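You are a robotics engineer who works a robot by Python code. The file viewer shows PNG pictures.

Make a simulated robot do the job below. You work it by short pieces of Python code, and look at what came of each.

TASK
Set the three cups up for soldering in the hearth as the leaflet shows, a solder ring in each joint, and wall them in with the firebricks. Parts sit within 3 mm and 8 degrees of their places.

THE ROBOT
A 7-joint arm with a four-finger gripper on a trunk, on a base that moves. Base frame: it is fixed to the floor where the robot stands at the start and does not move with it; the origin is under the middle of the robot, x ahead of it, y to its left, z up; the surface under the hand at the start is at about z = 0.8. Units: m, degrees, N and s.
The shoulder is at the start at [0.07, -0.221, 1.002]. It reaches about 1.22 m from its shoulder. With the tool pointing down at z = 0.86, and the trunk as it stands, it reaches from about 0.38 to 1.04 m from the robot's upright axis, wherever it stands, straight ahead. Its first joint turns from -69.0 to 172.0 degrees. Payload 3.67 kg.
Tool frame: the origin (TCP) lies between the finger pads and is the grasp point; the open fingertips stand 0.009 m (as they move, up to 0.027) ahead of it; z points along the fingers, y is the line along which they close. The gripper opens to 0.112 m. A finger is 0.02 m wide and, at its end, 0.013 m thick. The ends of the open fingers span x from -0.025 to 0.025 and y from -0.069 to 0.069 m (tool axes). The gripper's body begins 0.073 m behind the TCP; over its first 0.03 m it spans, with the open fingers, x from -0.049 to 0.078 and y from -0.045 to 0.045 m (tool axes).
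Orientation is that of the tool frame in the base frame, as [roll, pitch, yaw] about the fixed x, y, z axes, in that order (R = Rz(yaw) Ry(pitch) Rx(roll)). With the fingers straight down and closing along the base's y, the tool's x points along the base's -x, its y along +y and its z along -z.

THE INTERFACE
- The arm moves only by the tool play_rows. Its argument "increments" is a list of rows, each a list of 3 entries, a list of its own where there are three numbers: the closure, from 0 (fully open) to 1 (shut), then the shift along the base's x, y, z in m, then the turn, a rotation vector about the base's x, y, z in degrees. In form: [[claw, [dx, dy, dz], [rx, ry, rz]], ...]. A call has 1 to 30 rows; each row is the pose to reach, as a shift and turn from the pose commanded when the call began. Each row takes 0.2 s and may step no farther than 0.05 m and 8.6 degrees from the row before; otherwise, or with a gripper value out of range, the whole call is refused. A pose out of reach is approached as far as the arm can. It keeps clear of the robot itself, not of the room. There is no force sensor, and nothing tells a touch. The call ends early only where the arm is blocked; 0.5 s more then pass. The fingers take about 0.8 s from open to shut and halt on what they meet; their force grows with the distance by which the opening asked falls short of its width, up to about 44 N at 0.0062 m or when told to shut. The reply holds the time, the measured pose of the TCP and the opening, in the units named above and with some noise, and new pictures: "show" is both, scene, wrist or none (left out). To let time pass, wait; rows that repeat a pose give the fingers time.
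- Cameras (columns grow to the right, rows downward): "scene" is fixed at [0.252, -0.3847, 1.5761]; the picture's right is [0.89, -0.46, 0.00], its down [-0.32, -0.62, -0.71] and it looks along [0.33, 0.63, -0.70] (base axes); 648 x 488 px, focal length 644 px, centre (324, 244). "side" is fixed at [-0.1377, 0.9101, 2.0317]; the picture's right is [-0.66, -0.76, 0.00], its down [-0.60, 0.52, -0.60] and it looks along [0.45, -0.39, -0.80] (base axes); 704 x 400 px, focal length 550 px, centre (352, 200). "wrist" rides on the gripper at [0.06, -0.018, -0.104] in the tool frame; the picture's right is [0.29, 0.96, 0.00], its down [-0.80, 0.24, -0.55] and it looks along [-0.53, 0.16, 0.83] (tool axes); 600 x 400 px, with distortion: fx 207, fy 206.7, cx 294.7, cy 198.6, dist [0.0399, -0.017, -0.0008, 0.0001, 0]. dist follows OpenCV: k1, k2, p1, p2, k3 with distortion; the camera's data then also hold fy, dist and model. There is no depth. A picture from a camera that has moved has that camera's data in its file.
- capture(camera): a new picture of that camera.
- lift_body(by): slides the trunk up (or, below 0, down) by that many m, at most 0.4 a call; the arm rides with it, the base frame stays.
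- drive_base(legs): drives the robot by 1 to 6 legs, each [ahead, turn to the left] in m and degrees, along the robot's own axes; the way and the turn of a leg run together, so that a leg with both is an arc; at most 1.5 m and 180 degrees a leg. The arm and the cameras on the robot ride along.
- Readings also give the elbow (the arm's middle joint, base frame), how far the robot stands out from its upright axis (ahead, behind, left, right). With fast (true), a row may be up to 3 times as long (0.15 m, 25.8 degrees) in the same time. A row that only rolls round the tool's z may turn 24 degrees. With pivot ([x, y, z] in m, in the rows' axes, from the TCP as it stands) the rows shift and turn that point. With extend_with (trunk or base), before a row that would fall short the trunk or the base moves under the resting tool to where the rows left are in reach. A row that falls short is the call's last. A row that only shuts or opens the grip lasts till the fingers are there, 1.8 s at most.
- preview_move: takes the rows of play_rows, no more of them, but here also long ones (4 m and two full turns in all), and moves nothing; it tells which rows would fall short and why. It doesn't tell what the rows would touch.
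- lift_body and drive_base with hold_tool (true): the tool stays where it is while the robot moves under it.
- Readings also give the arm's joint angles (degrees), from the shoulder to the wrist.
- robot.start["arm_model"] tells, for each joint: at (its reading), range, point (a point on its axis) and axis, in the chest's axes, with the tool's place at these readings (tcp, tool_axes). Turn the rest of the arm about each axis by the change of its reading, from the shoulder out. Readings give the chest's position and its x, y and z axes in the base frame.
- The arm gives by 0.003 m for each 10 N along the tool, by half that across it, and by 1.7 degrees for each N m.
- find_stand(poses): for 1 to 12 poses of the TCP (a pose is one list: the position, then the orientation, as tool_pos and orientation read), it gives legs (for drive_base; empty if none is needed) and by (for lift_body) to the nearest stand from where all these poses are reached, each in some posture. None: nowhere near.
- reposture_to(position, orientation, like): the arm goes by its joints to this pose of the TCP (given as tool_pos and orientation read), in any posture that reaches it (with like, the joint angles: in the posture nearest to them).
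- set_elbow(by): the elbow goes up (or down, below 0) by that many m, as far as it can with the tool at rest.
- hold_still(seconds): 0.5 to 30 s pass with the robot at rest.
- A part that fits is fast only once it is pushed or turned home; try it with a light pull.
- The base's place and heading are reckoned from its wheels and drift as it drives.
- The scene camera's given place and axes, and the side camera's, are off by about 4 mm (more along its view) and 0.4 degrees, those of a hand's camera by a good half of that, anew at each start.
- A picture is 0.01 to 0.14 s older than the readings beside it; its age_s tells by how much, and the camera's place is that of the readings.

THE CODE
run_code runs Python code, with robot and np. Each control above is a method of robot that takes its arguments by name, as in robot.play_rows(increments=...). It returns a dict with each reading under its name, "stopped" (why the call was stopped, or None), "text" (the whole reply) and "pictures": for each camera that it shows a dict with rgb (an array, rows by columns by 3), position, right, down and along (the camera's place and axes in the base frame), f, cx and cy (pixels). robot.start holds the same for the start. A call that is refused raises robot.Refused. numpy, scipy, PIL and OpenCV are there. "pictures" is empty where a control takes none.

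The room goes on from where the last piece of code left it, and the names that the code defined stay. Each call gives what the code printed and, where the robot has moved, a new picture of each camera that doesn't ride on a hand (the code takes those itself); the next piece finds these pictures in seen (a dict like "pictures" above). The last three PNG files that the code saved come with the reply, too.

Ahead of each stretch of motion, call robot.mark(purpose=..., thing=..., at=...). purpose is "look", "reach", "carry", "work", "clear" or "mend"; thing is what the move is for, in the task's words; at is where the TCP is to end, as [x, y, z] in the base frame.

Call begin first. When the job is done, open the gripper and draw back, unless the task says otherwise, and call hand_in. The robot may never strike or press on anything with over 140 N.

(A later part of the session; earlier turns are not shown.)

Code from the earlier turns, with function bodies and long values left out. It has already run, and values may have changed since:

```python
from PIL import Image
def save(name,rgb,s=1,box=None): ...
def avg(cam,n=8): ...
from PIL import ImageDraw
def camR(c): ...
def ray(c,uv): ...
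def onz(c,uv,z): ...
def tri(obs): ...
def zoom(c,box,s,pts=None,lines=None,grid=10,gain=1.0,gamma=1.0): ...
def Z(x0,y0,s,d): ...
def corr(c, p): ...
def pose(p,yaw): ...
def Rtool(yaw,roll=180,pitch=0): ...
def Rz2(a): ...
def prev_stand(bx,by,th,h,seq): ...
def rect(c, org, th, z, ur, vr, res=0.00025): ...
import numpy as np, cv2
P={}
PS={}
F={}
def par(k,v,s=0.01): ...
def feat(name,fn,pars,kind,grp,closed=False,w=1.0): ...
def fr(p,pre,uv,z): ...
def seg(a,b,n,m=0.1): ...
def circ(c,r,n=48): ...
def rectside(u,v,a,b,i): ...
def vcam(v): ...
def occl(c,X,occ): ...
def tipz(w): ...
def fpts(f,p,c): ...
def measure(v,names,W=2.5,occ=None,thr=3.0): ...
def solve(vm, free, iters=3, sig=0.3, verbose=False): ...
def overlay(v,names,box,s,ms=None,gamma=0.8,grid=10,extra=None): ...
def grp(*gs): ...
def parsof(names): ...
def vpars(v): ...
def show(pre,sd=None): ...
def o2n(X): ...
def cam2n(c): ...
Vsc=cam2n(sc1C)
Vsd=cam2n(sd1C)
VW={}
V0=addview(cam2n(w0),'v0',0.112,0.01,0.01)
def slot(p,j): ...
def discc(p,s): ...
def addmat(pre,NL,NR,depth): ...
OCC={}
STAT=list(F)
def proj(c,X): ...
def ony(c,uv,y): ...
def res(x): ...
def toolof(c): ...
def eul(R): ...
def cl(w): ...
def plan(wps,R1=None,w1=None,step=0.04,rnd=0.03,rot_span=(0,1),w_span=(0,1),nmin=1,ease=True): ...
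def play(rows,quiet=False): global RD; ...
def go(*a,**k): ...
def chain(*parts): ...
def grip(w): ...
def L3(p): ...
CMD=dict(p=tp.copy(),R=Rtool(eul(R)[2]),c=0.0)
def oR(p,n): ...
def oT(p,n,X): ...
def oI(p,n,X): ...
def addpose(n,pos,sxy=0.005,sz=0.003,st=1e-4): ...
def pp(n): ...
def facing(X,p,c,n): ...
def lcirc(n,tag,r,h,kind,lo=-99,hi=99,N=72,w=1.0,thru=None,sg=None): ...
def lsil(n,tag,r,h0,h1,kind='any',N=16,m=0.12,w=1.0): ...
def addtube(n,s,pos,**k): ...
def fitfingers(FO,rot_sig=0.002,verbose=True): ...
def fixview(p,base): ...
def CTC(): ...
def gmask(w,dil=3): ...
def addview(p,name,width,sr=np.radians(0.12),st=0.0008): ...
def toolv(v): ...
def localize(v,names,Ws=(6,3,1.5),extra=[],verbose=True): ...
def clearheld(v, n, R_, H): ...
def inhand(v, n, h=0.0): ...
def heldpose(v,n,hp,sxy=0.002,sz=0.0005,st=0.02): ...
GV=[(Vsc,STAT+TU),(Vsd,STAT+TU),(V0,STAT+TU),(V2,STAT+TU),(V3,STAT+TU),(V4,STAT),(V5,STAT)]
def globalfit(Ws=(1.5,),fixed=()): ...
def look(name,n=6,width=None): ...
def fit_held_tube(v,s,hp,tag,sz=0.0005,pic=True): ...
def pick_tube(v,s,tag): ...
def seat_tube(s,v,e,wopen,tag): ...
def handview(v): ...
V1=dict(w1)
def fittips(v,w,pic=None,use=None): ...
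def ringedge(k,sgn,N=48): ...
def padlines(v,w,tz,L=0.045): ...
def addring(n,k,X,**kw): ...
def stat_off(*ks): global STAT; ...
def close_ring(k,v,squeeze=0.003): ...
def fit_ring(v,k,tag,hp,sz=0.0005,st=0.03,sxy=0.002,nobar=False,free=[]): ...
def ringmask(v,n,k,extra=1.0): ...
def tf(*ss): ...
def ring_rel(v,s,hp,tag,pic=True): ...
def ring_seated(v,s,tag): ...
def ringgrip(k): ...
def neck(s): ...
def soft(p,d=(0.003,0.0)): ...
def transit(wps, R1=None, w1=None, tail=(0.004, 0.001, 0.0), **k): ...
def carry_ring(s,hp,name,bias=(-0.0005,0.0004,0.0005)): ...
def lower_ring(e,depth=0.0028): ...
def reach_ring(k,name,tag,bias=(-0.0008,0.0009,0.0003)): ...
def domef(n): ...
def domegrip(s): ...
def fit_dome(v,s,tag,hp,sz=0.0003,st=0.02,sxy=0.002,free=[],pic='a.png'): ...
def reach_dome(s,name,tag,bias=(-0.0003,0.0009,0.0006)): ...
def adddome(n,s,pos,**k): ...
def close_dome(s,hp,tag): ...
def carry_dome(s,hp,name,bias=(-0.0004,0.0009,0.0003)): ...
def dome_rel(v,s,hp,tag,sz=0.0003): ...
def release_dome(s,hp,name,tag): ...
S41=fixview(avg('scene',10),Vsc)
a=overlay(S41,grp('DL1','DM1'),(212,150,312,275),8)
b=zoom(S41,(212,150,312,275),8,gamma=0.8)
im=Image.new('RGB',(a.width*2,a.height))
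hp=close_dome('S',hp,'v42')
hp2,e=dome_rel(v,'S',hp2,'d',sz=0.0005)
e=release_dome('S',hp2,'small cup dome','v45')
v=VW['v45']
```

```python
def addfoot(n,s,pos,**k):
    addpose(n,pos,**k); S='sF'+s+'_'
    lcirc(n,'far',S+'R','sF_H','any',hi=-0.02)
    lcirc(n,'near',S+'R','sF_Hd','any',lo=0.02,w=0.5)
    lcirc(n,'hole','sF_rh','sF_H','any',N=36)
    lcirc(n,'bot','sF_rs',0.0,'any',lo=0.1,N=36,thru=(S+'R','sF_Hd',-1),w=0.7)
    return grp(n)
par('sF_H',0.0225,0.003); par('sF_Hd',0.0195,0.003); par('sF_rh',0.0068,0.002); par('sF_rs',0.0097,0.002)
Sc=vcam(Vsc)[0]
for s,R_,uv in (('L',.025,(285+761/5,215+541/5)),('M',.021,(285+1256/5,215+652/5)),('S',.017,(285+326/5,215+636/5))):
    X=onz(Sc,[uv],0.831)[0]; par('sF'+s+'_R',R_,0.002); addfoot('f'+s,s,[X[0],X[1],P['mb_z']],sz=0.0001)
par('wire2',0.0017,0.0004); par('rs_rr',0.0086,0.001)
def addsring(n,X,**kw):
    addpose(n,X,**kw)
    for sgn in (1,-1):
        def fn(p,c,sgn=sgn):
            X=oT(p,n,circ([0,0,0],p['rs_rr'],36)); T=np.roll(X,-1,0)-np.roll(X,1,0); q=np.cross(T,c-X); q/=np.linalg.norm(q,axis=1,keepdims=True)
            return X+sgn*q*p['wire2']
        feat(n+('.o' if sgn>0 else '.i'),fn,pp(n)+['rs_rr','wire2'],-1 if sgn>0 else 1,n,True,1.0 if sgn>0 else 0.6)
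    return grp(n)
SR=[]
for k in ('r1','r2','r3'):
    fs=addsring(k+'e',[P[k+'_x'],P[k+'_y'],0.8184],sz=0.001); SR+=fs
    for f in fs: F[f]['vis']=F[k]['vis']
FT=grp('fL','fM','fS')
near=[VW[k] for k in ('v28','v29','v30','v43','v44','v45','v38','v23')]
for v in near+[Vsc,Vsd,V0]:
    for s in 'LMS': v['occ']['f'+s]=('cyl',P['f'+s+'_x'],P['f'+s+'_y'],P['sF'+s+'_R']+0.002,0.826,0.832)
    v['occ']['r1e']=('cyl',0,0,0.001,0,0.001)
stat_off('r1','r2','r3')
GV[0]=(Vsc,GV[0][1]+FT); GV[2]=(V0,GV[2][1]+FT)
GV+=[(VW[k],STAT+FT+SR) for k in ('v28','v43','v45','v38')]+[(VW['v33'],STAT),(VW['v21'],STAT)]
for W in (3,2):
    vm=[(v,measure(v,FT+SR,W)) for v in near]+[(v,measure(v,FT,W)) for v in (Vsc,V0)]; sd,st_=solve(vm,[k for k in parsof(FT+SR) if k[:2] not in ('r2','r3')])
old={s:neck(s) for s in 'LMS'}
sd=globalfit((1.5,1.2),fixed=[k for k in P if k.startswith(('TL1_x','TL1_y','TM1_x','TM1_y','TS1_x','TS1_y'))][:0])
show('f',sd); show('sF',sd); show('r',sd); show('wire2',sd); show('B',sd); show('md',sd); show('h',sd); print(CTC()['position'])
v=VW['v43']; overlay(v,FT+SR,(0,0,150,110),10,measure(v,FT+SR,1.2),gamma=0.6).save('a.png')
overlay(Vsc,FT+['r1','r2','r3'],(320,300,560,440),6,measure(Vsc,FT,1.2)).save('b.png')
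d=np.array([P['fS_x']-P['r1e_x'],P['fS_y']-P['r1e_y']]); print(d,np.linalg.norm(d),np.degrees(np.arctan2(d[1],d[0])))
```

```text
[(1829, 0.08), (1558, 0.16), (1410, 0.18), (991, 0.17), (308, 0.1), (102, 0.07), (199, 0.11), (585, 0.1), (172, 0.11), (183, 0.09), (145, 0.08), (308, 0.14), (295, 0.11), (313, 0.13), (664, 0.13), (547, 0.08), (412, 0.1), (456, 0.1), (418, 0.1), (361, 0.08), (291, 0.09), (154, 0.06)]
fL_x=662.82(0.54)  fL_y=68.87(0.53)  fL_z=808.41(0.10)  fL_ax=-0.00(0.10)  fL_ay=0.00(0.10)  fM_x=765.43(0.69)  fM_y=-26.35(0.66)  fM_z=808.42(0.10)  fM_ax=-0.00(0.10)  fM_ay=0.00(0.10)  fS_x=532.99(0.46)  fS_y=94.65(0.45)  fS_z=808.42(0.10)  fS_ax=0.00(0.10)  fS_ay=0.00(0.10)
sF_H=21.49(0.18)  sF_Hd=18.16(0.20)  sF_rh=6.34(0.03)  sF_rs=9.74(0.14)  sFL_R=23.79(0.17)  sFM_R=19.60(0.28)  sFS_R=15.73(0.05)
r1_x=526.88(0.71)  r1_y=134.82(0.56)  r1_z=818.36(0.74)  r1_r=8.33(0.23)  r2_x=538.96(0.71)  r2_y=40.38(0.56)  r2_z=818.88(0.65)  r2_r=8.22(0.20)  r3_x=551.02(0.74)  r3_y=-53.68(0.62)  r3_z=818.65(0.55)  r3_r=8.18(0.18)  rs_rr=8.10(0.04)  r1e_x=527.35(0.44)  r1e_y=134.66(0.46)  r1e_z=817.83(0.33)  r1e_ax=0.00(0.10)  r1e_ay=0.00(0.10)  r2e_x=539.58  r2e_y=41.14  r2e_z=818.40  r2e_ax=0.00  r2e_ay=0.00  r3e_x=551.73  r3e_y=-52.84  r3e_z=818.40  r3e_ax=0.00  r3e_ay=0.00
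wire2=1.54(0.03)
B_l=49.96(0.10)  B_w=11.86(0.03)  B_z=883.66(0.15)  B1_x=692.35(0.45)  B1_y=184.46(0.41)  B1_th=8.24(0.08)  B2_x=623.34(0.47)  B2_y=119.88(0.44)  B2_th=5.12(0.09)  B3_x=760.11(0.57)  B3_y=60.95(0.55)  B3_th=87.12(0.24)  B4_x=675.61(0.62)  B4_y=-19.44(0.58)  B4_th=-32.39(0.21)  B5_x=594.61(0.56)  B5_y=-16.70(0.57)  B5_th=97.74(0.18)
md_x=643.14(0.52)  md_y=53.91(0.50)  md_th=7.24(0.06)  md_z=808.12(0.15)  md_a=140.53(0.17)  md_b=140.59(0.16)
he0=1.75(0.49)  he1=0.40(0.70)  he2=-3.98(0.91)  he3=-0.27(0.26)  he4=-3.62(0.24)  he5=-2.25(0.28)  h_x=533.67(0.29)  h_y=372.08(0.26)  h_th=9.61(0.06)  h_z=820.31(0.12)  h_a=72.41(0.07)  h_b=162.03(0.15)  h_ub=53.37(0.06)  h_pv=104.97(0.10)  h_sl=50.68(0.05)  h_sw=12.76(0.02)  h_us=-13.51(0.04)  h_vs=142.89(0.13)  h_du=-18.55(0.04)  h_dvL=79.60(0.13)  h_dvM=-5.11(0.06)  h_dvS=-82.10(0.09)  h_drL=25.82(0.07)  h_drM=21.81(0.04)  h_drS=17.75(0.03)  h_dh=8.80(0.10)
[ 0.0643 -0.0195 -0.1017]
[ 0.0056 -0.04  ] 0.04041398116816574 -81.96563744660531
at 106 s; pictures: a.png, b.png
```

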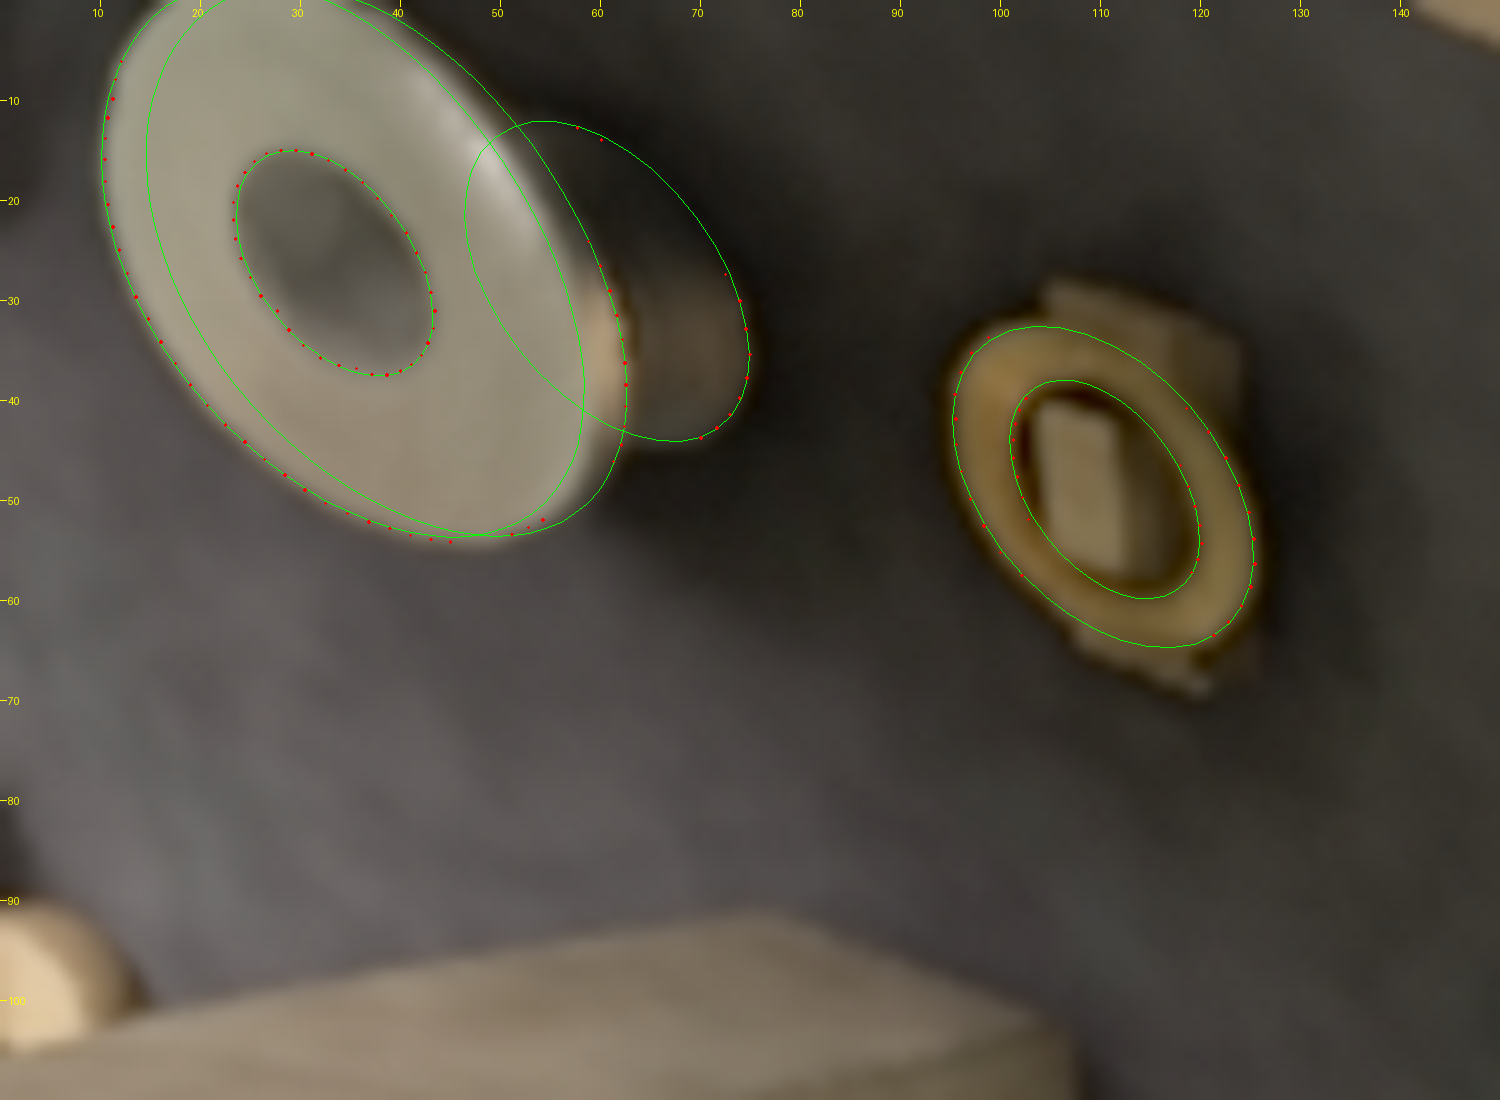

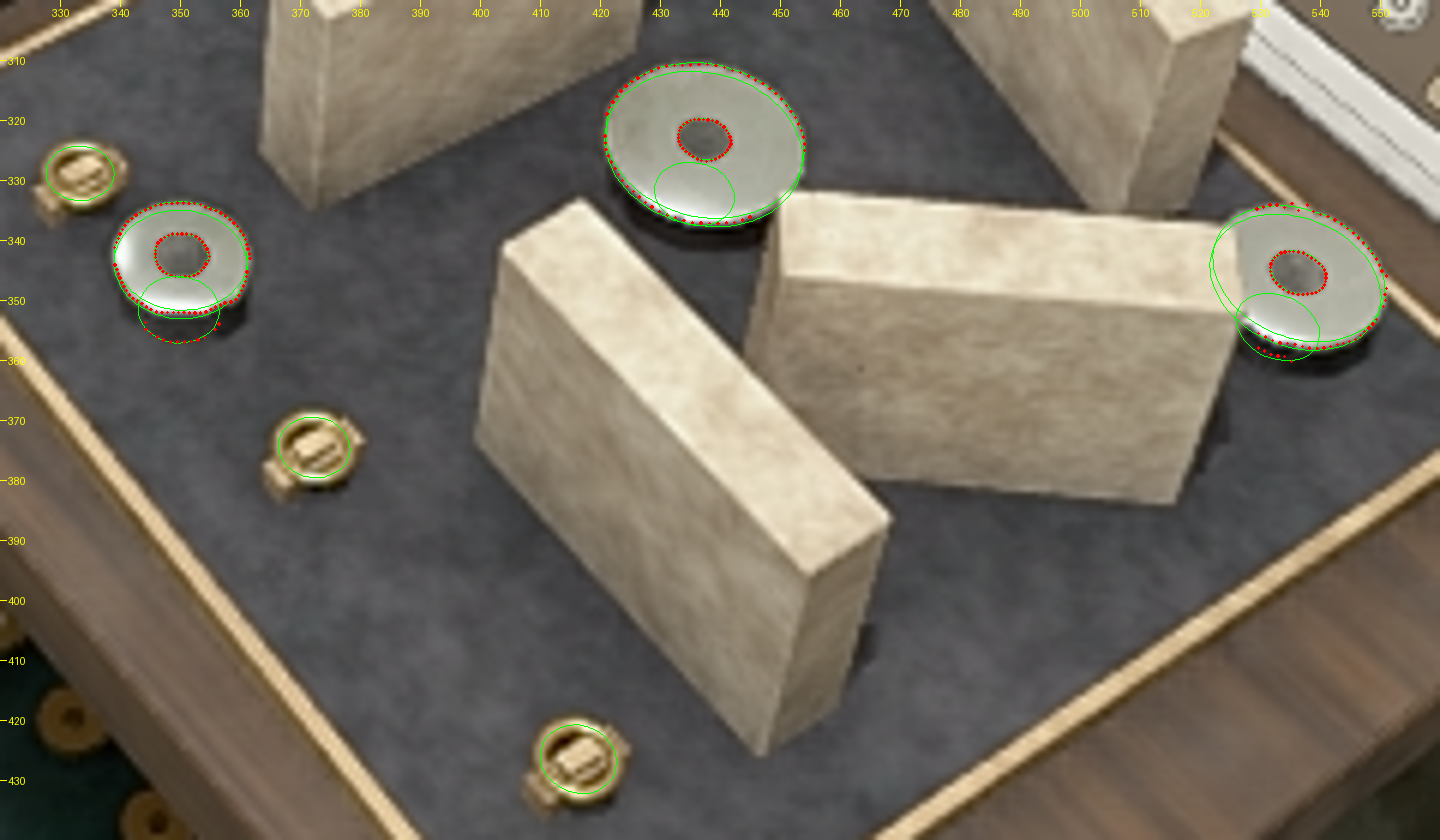

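```python
def rectx(v,x,yr=(-0.09,0.09),zr=(-0.085,0.04),res=0.000125):
    C=CTC(); ys=np.arange(yr[0],yr[1],res); zs=np.arange(zr[0],zr[1],res); Y,Zz=np.meshgrid(ys,zs)
    uv=proj(C,np.stack([x+0*Y.ravel(),Y.ravel(),Zz.ravel()],1)).astype('float32')-0.5
    o=cv2.remap(v['rgb'].astype('float32'),uv[:,0].reshape(Y.shape),uv[:,1].reshape(Y.shape),cv2.INTER_CUBIC)
    im=Image.fromarray(np.clip(255*(np.clip(o,0,255)/255)**0.6,0,255).astype('uint8')); d=ImageDraw.Draw(im)
    for y in np.arange(np.ceil(yr[0]*100),yr[1]*100):
        X=(y/100-yr[0])/res; d.line([(X,0),(X,im.height)],fill=(255,255,0)); d.text((X+2,2),str(int(y*10)),fill=(255,0,0))
    for z in np.arange(np.ceil(zr[0]*100),zr[1]*100):
        X=(z/100-zr[0])/res; d.line([(0,X),(im.width,X)],fill=(255,255,0)); d.text((2,X+2),str(int(z*10)),fill=(255,0,0))
    return im
rectx(V1,0.025).save('a.png'); rectx(VW['v14'],0.025,(-0.07,0.07)).save('b.png')
show('g_'); fittips(VW['v14'],0.0564); fittips(V1,0.112); fittips(VW['v30'],0.049)
```

```text
g_z=29.83  g_h=21.00  g_x1=25.00  g_x2=5.00  g_x0=-0.00  g_t=30.00  g_y0=-0.27
v14 w 0.0564 0.0564 [(60, 0.11)]  z 26.98 y0 0.03 x0 1.06 toe 0.036
w1 w 0.112 0.1121 [(56, 0.22)]  z 12.17 y0 -0.17 x0 0.59 toe 0.036
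v30 w 0.049 0.0492 [(60, 0.08)]  z 27.75 y0 -0.11 x0 1.07 toe 0.029
at 106 s; pictures: a.png, b.png
```

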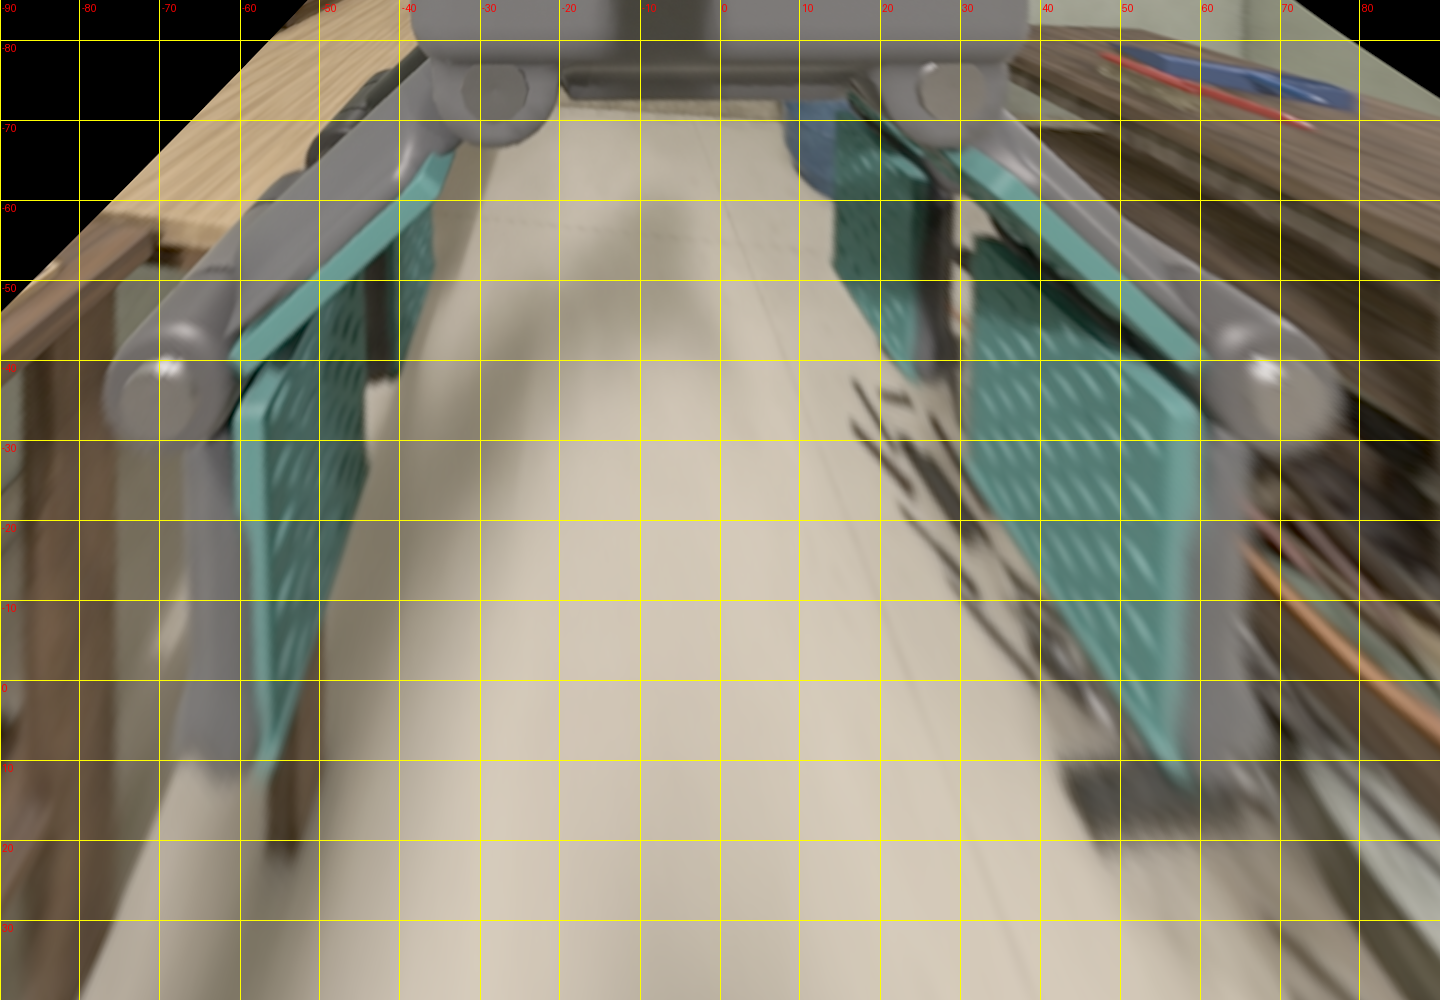

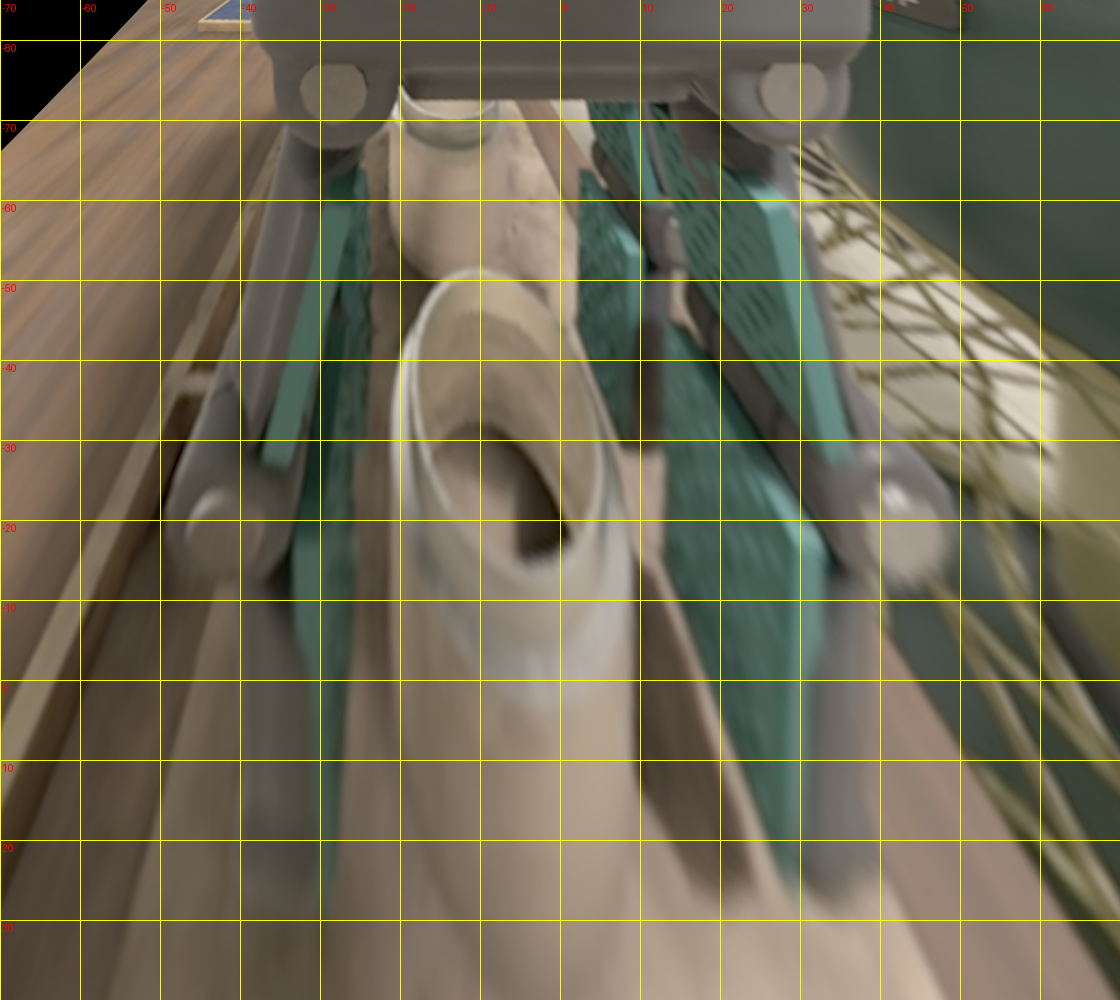

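```python
TIPW=[0,0.017,0.03,0.042,0.05,0.056,0.063,0.071,0.0784,0.095,0.112]; TIPZ=[0.028,0.029,0.0293,0.0288,0.028,0.0274,0.0265,0.0254,0.0241,0.019,0.012]
HY=-0.0001; HX=0.0005
YD=np.degrees(P['md_th'])+180; Rd=Rtool(YD)
P['wire2']=0.0016; PS['wire2']=(0.0016,0.0002)
for k in ('r2','r3'):
    P[k+'e_x'],P[k+'e_y']=P[k+'_x']+0.0003,P[k+'_y']
    PS[k+'e_x']=(P[k+'e_x'],0.002); PS[k+'e_y']=(P[k+'e_y'],0.002)
for k in ('r1','r2','r3'): par(k+'e_z',0.8180,0.0003)
WS=0.017; ZS=0.8180-0.0037+tipz(WS)
def pv(rows): return robot.preview_move(increments=[[float(c),[float(q) for q in p-CMD['p']],[float(q) for q in (R*CMD['R'].inv()).as_rotvec(degrees=True)]] for c,p,R in rows[:30]])['text']
SLEFT=['r1','r2','r3']; FLEFT=['L','M','S']
def darkf(): return STAT+sum([grp(k+'e') for k in SLEFT],[])+sum([grp('f'+s) for s in FLEFT],[])
for s in 'LMS': OCC['f'+s]=('cyl',P['f'+s+'_x'],P['f'+s+'_y'],P['sF'+s+'_R']+0.002,0.826,0.832)
def sring_view(v,k):
    n=k+'e'; ms=localize(v,[f for f in darkf() if F[f]['grp']!=n],(4,2,1.5)); vh=dict(v); vh['mask']=gmask(v['width'],0)
    for W in (3,1.5,1.2):
        m2=measure(vh,grp(n),W); sd,stats=solve([(vh,m2)],[n+'_x',n+'_y'])
    t,R=toolv(v); h=R.T@([P[n+'_x'],P[n+'_y'],P[n+'_z']]-t); print(n,stats,'at',P[n+'_x'],P[n+'_y'],'in hand',(h*1000).round(2))
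    ms.update(m2); a=overlay(v,darkf(),(245,125,345,225),8,ms,gamma=0.7); b=zoom(v,(245,125,345,225),8,gamma=0.7)
    im=Image.new('RGB',(a.width*2,a.height)); im.paste(a,(0,0)); im.paste(b,(a.width,0)); im.save('a.png'); overlay(v,darkf(),(0,0,600,300),2,ms,grid=0).save('b.png'); return h
def reach_sring(k,tag,w=0.027,dz=0.0,bias=(0,0.0008,0.0004)):
    tgt=np.array([P[k+'e_x'],P[k+'e_y'],ZS+dz])-Rd.apply([HX,HY,0])-bias; p0=CMD['p'].copy(); zc=max(0.965,p0[2]+0.03)
    robot.mark(purpose='reach',thing='solder ring for a foot joint',at=L3(tgt-[0,0,dz]))
    rows=transit([[p0[0],p0[1],zc],[tgt[0],tgt[1],0.96],tgt],Rd,w,rnd=0.03,w_span=(0.22,0.6)); print(pv(rows)); play(rows)
    v=look(tag); return v,sring_view(v,k)
v,h=reach_sring('r2','v46')
```

```text
every row is in reach
t 110.4 n 17 pos [0.5405, 0.0398, 0.8428] err mm [ 0.8  0.1 -0.1] ori [179.8, -0.1, -172.5] w 0.0271 q [143.2, 96.0, 48.9, 136.2, -84.5, -101.7, 53.2] chest z 0.9994
v46 [(372, 0.24)] tool-cmd [ 0.05  0.8  -0.1 ] rpy [ -0.16  -0.12 187.5 ] sd [0.53 0.37 0.21 0.09 0.08 0.03]
r2e [(35, 0.11)] at 0.539307400109044 0.04058576544897342 in hand [ 0.43  0.04 24.8 ]
at 110 s; pictures: scene, side, a.png, b.png
```

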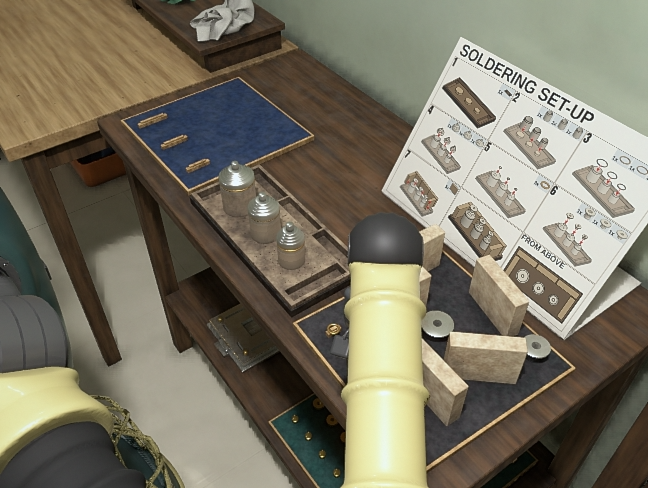

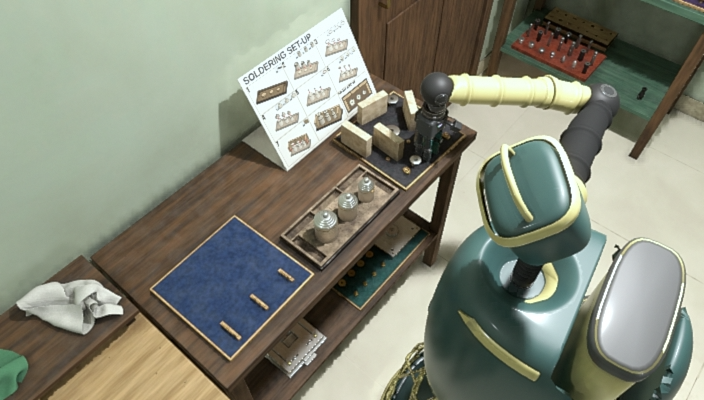

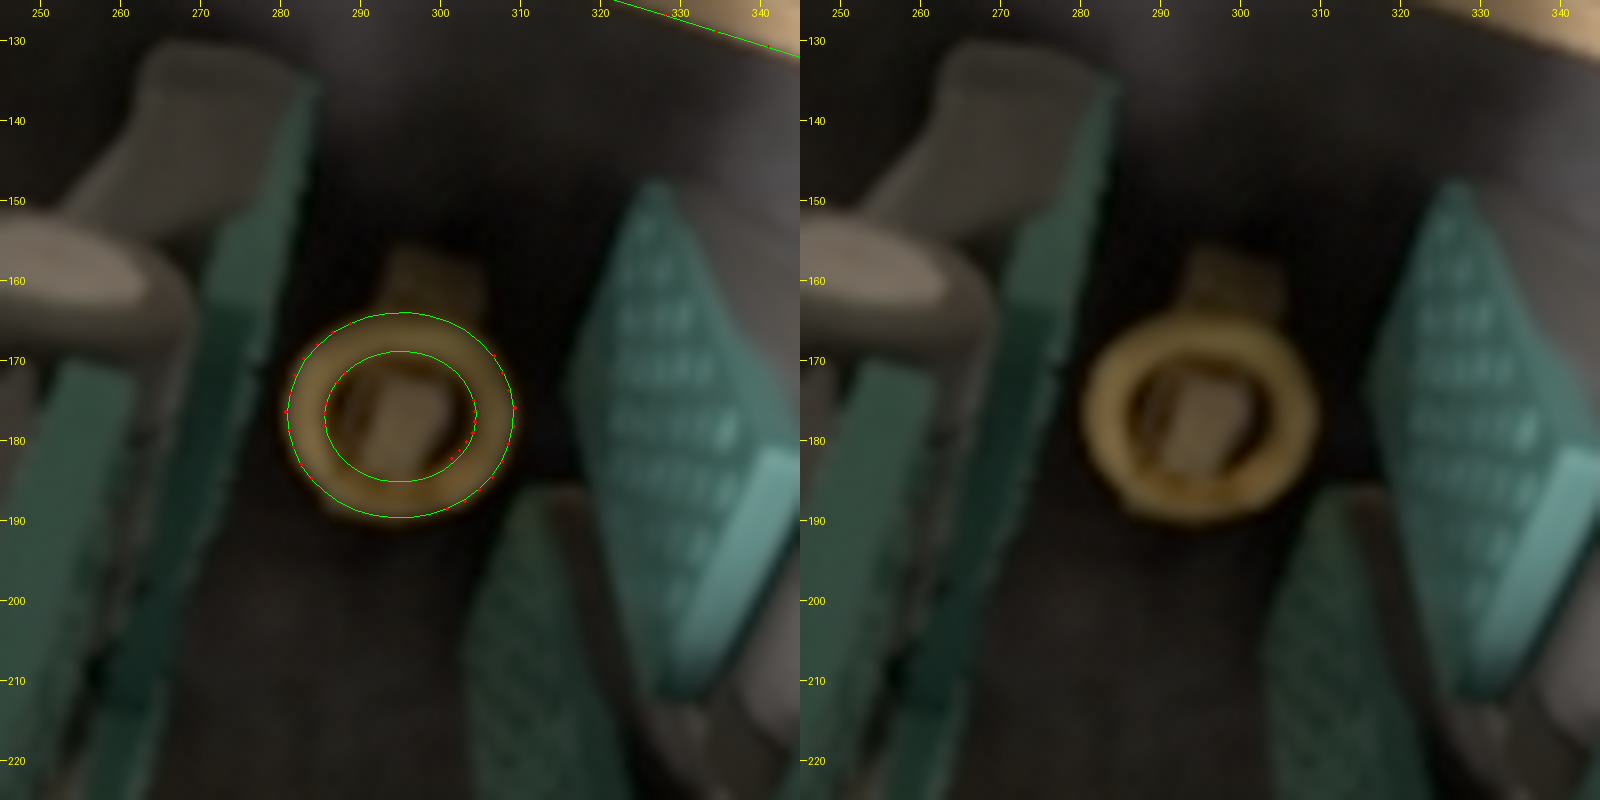

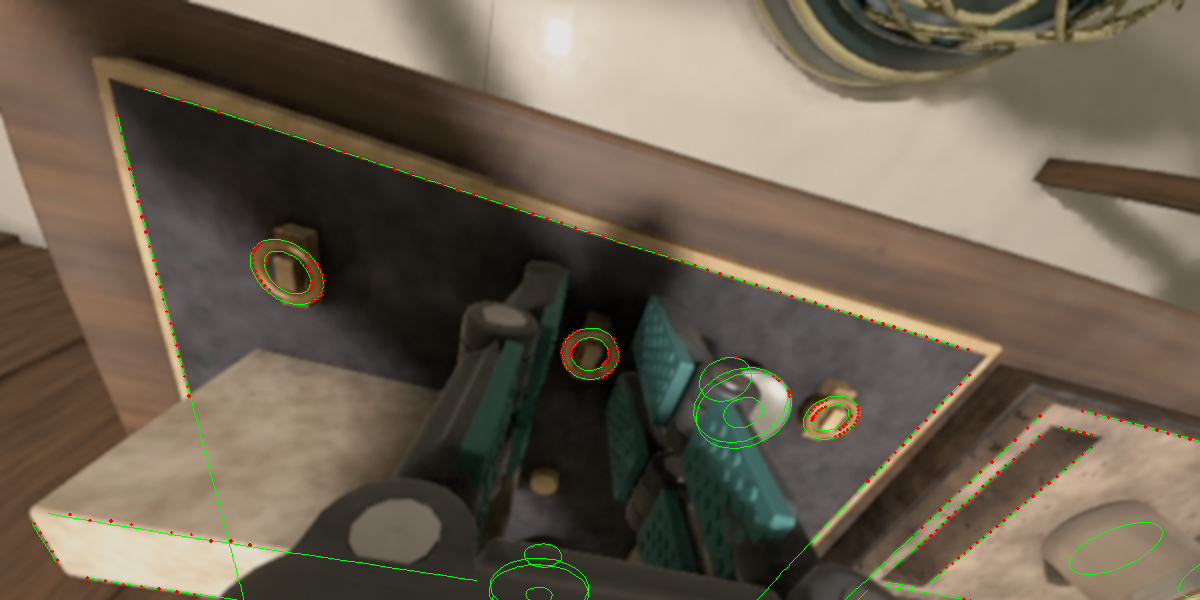

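```python
import types
names=[k for k,v in globals().items() if isinstance(v,types.FunctionType)]
ps=avg('scene',12); vs=fixview(ps,Vsc)
for k in ('DL1','DM1','DS1'): vs['occ'].pop(k,None)
save('a.png',ps['rgb'],2)
c,_=vcam(vs)
for s in 'LMS':
    n='D'+s+'1'; print(s,proj(c,oT(P,n,np.array([[0,0,0.035]]))), neck(s))
overlay(vs,grp('DL1')+grp('DM1')+grp('DS1'),(170,90,330,250),6).save('b.png')
print(len(GV),[ (v.get('id',v['g'])) for v,n in GV])
```

```text
L [[234.7597 162.6537]] [0.5018 0.4484 0.8851]
M [[262.5053 193.5748]] [0.5158 0.3643 0.8774]
S [[290.2114 224.0529]] [0.5291 0.2876 0.869 ]
22 ['sc', 'sd', 'v0', 'v2', 'v3', 'v4', 'v5', 'v8', 'v10', 'v13', 'v15', 'v7', 'v11', 'v14', 'v17', 'sc', 'v28', 'v43', 'v45', 'v38', 'v33', 'v21']
at 110 s; pictures: a.png, b.png
```

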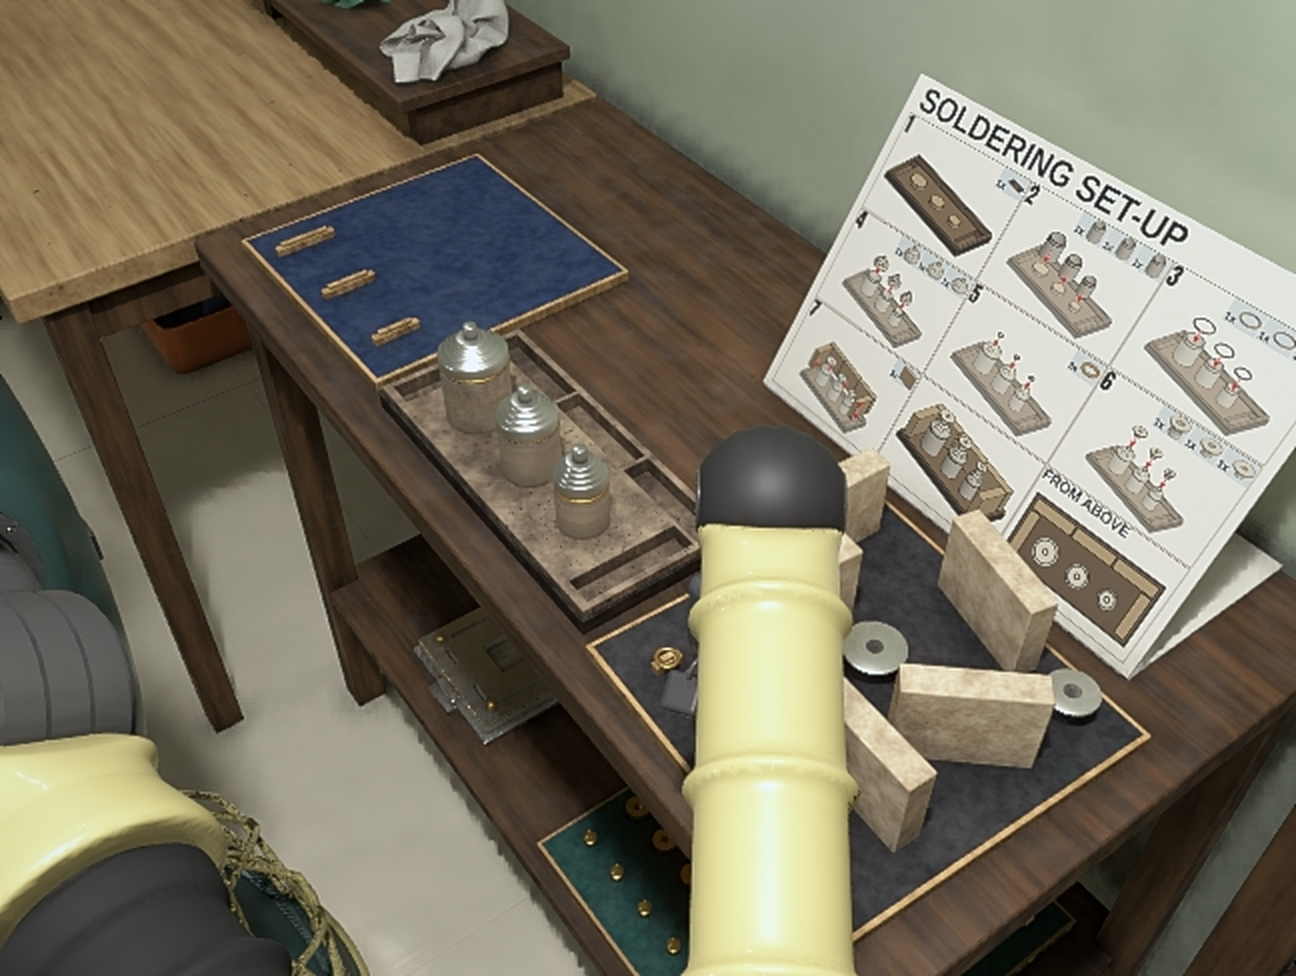

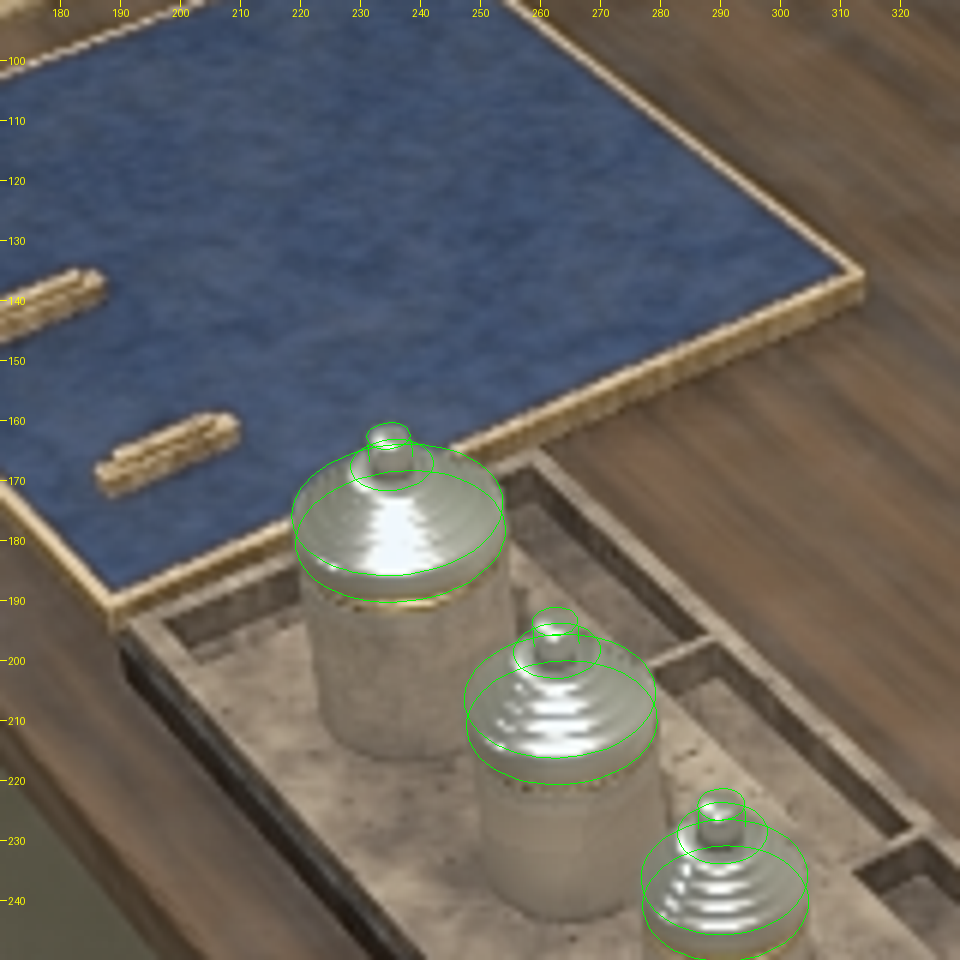

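```python
ps=avg('scene',24)
zoom(ps,(380,110,600,345),5,grid=0).save('a.png')
zoom(ps,(205,150,325,280),8,grid=0).save('b.png')
v=look('v47',10); sring_view(v,'r2'); Image.open('a.png').save('c.png'); zoom(ps,(380,110,600,345),5,grid=0).save('a.png'); zoom(ps,(205,150,325,280),8,grid=0).save('b.png')
```

```text
v47 [(372, 0.24)] tool-cmd [ 0.04  0.81 -0.08] rpy [ -0.16  -0.12 187.5 ] sd [0.53 0.38 0.22 0.1  0.08 0.03]
r2e [(35, 0.09)] at 0.539323910859291 0.040601107725390176 in hand [ 0.4   0.05 24.82]
at 110 s; pictures: c.png, a.png, b.png
```

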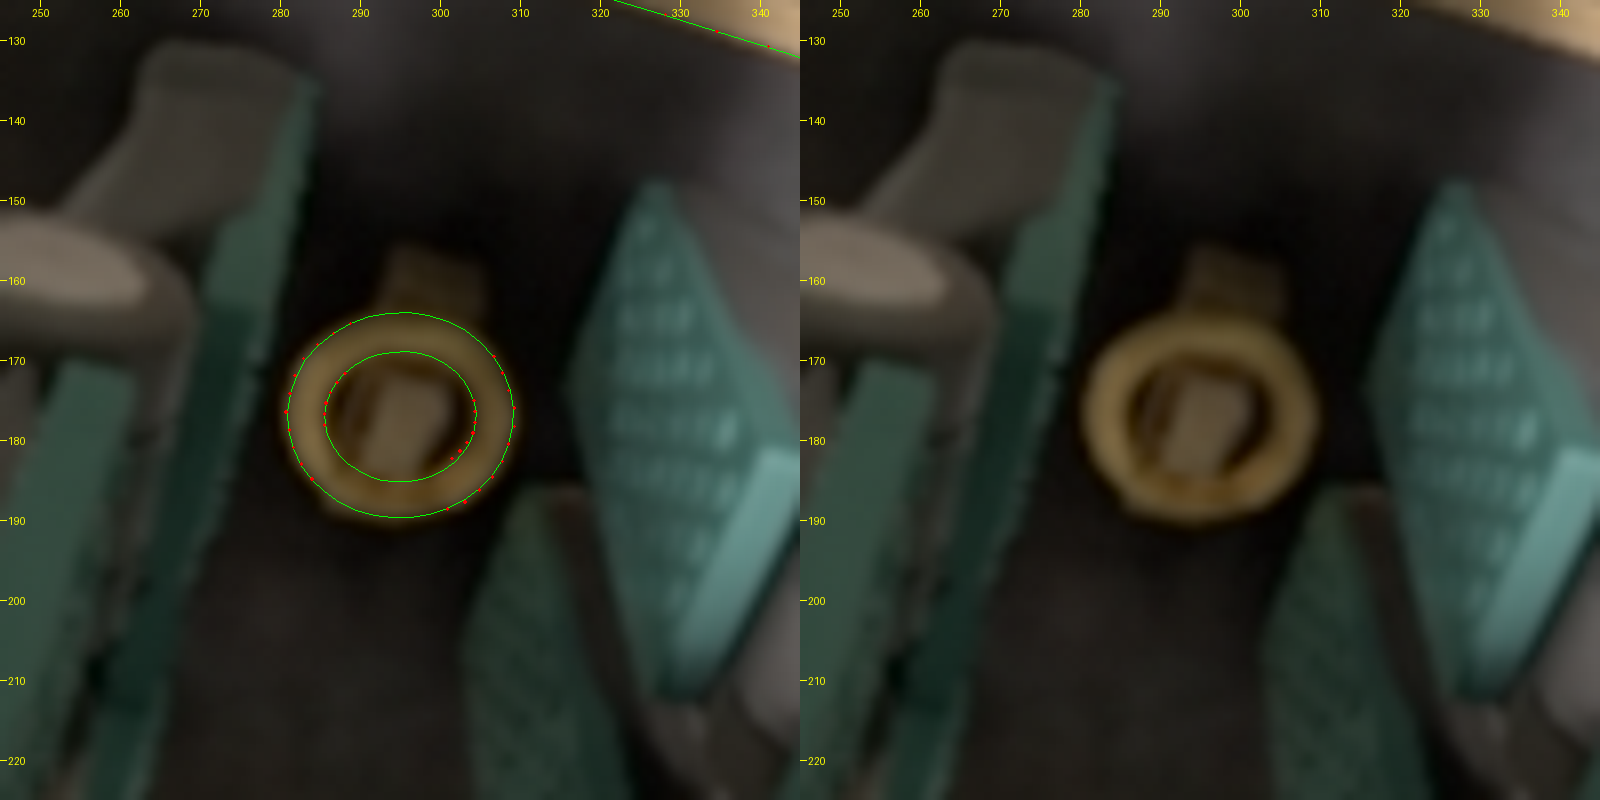

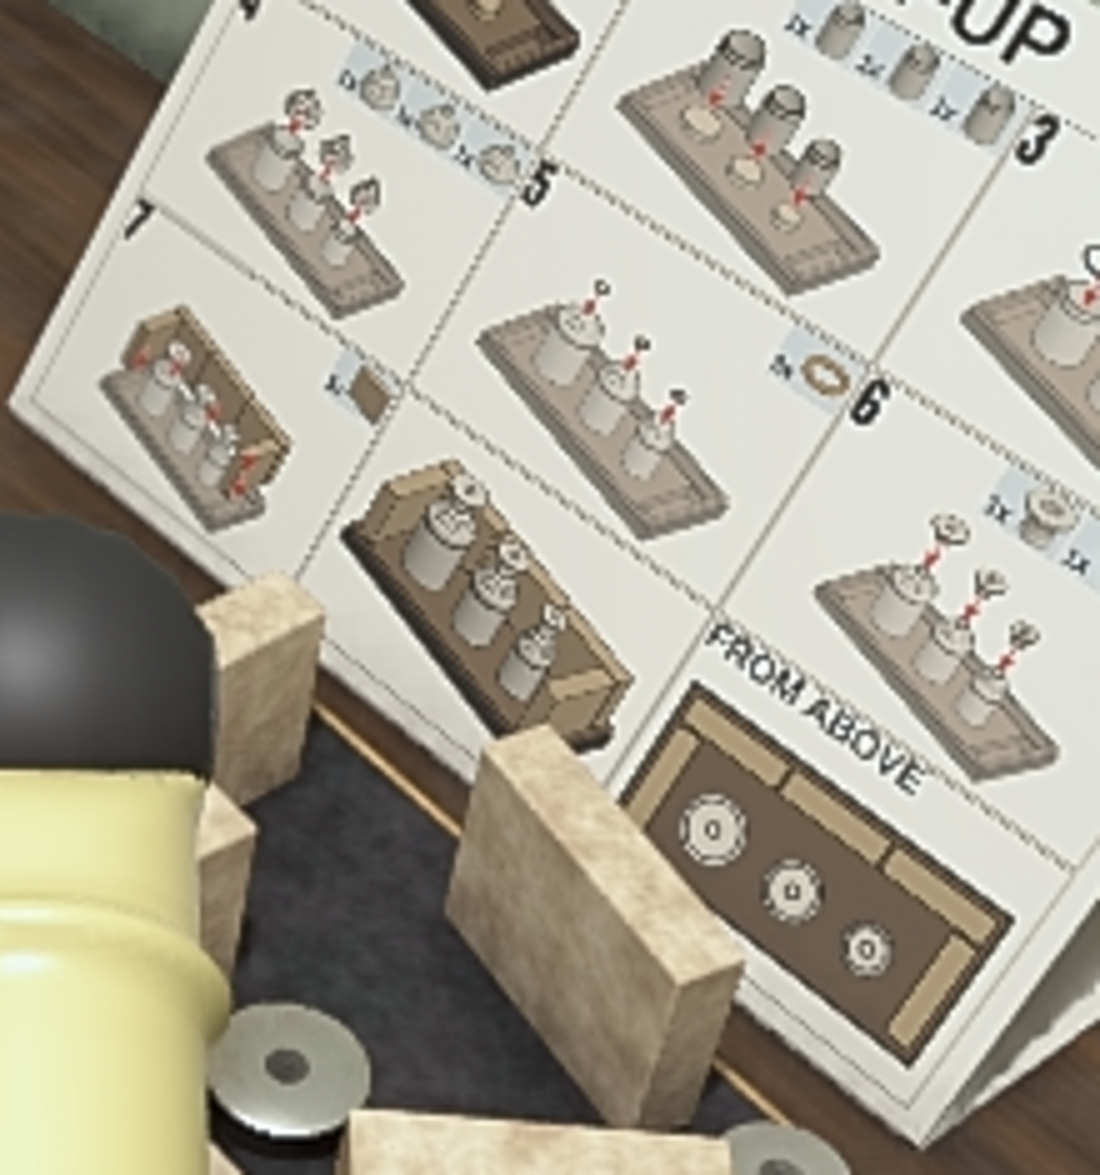

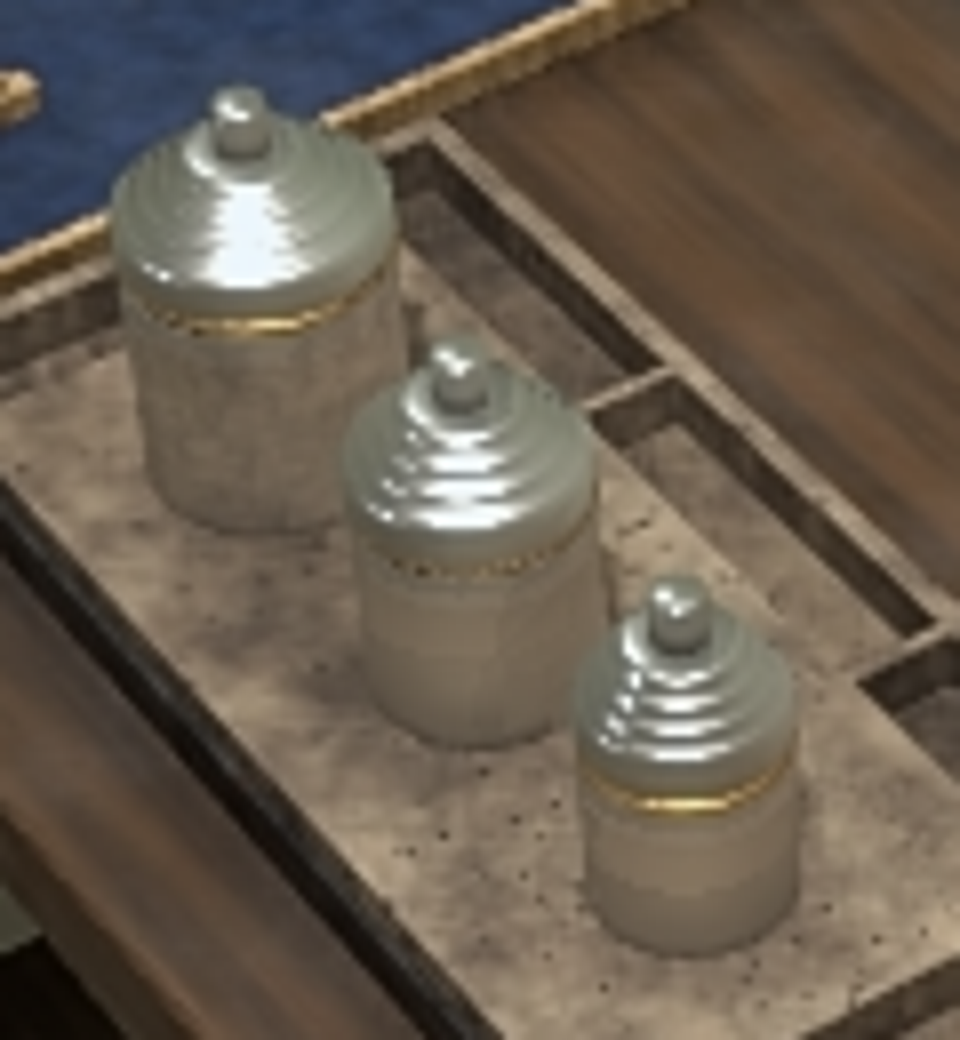

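```python
grip(WS-0.003); SLEFT.remove('r2'); print(RD['gripper_width'],RD['tool_pos'])
def fit_sring(v,n,hp,sz=0.0005,st=0.03,sxy=0.002,pic='a.png',which=('o','i'),extra=[]):
    t,R=toolv(v); addsring(n,t+R@hp[0]); heldpose(v,n,hp,sxy=sxy,sz=sz,st=st)
    vh=dict(v); vh['occ']={}; vh['mask']=gmask(v['width'],0)
    c,_=vcam(v); m=np.zeros((400,600),'uint8')
    X=oT(P,n,circ([0,0,0],P['rs_rr']+0.003)); xh=(X-t)@R; cv2.fillConvexPoly(m,cv2.convexHull(np.int32(proj(c,X[xh[:,0]<0.002]))),1); vh['mask']=vh['mask']&(m==0)
    fs=[n+'.'+q for q in which]
    for W in (2.5,1.5,1.2):
        m2=measure(vh,fs,W); sd,stats=solve([(vh,m2)],pp(n))
    h=inhand(v,n); print(n,stats,'in hand',(h[0]*1000).round(2),h[1].round(3),'at',np.round([P[n+'_'+q]*1000 for q in 'xyz'],2),'sd',np.round([sd[q]*1000 for q in pp(n)],2))
    if pic: two(v,grp(n)+extra,(255,135,335,215),10,m2,pic)
    return h,m2
def two(v,names,box,s,ms,pic,gamma=0.7):
    a=overlay(v,names,box,s,ms,gamma=gamma); b=zoom(v,box,s,gamma=gamma)
    im=Image.new('RGB',(a.width*2,a.height)); im.paste(a,(0,0)); im.paste(b,(a.width,0)); im.save(pic)
v=look('v48',10); localize(v,darkf(),(3,2,1.5))
hp=(np.array([0.0004,0,0.0248]),np.array([0,0,-1.]))
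hp,m2=fit_sring(v,'r2h',hp)
```

```text
t 111.7 n 1 pos [0.5408, 0.0396, 0.8425] err mm [ 1.1 -0.1 -0.4] ori [179.8, -0.1, -172.5] w 0.0161 q [143.2, 96.0, 48.9, 136.1, -84.5, -101.6, 53.1] chest z 0.9994
0.0161 [0.5408, 0.0396, 0.8425]
v48 [(386, 0.26)] tool-cmd [ 0.3   0.57 -0.3 ] rpy [ -0.24  -0.16 187.52] sd [0.54 0.38 0.22 0.09 0.08 0.03]
r2h [(44, 0.19)] in hand [-0.34  0.04 24.63] [ 0.009  0.001 -1.   ] at [540.3   40.49 817.97] sd [ 0.24  0.18  0.47 27.03 19.19]
at 112 s; pictures: scene, side, a.png
```

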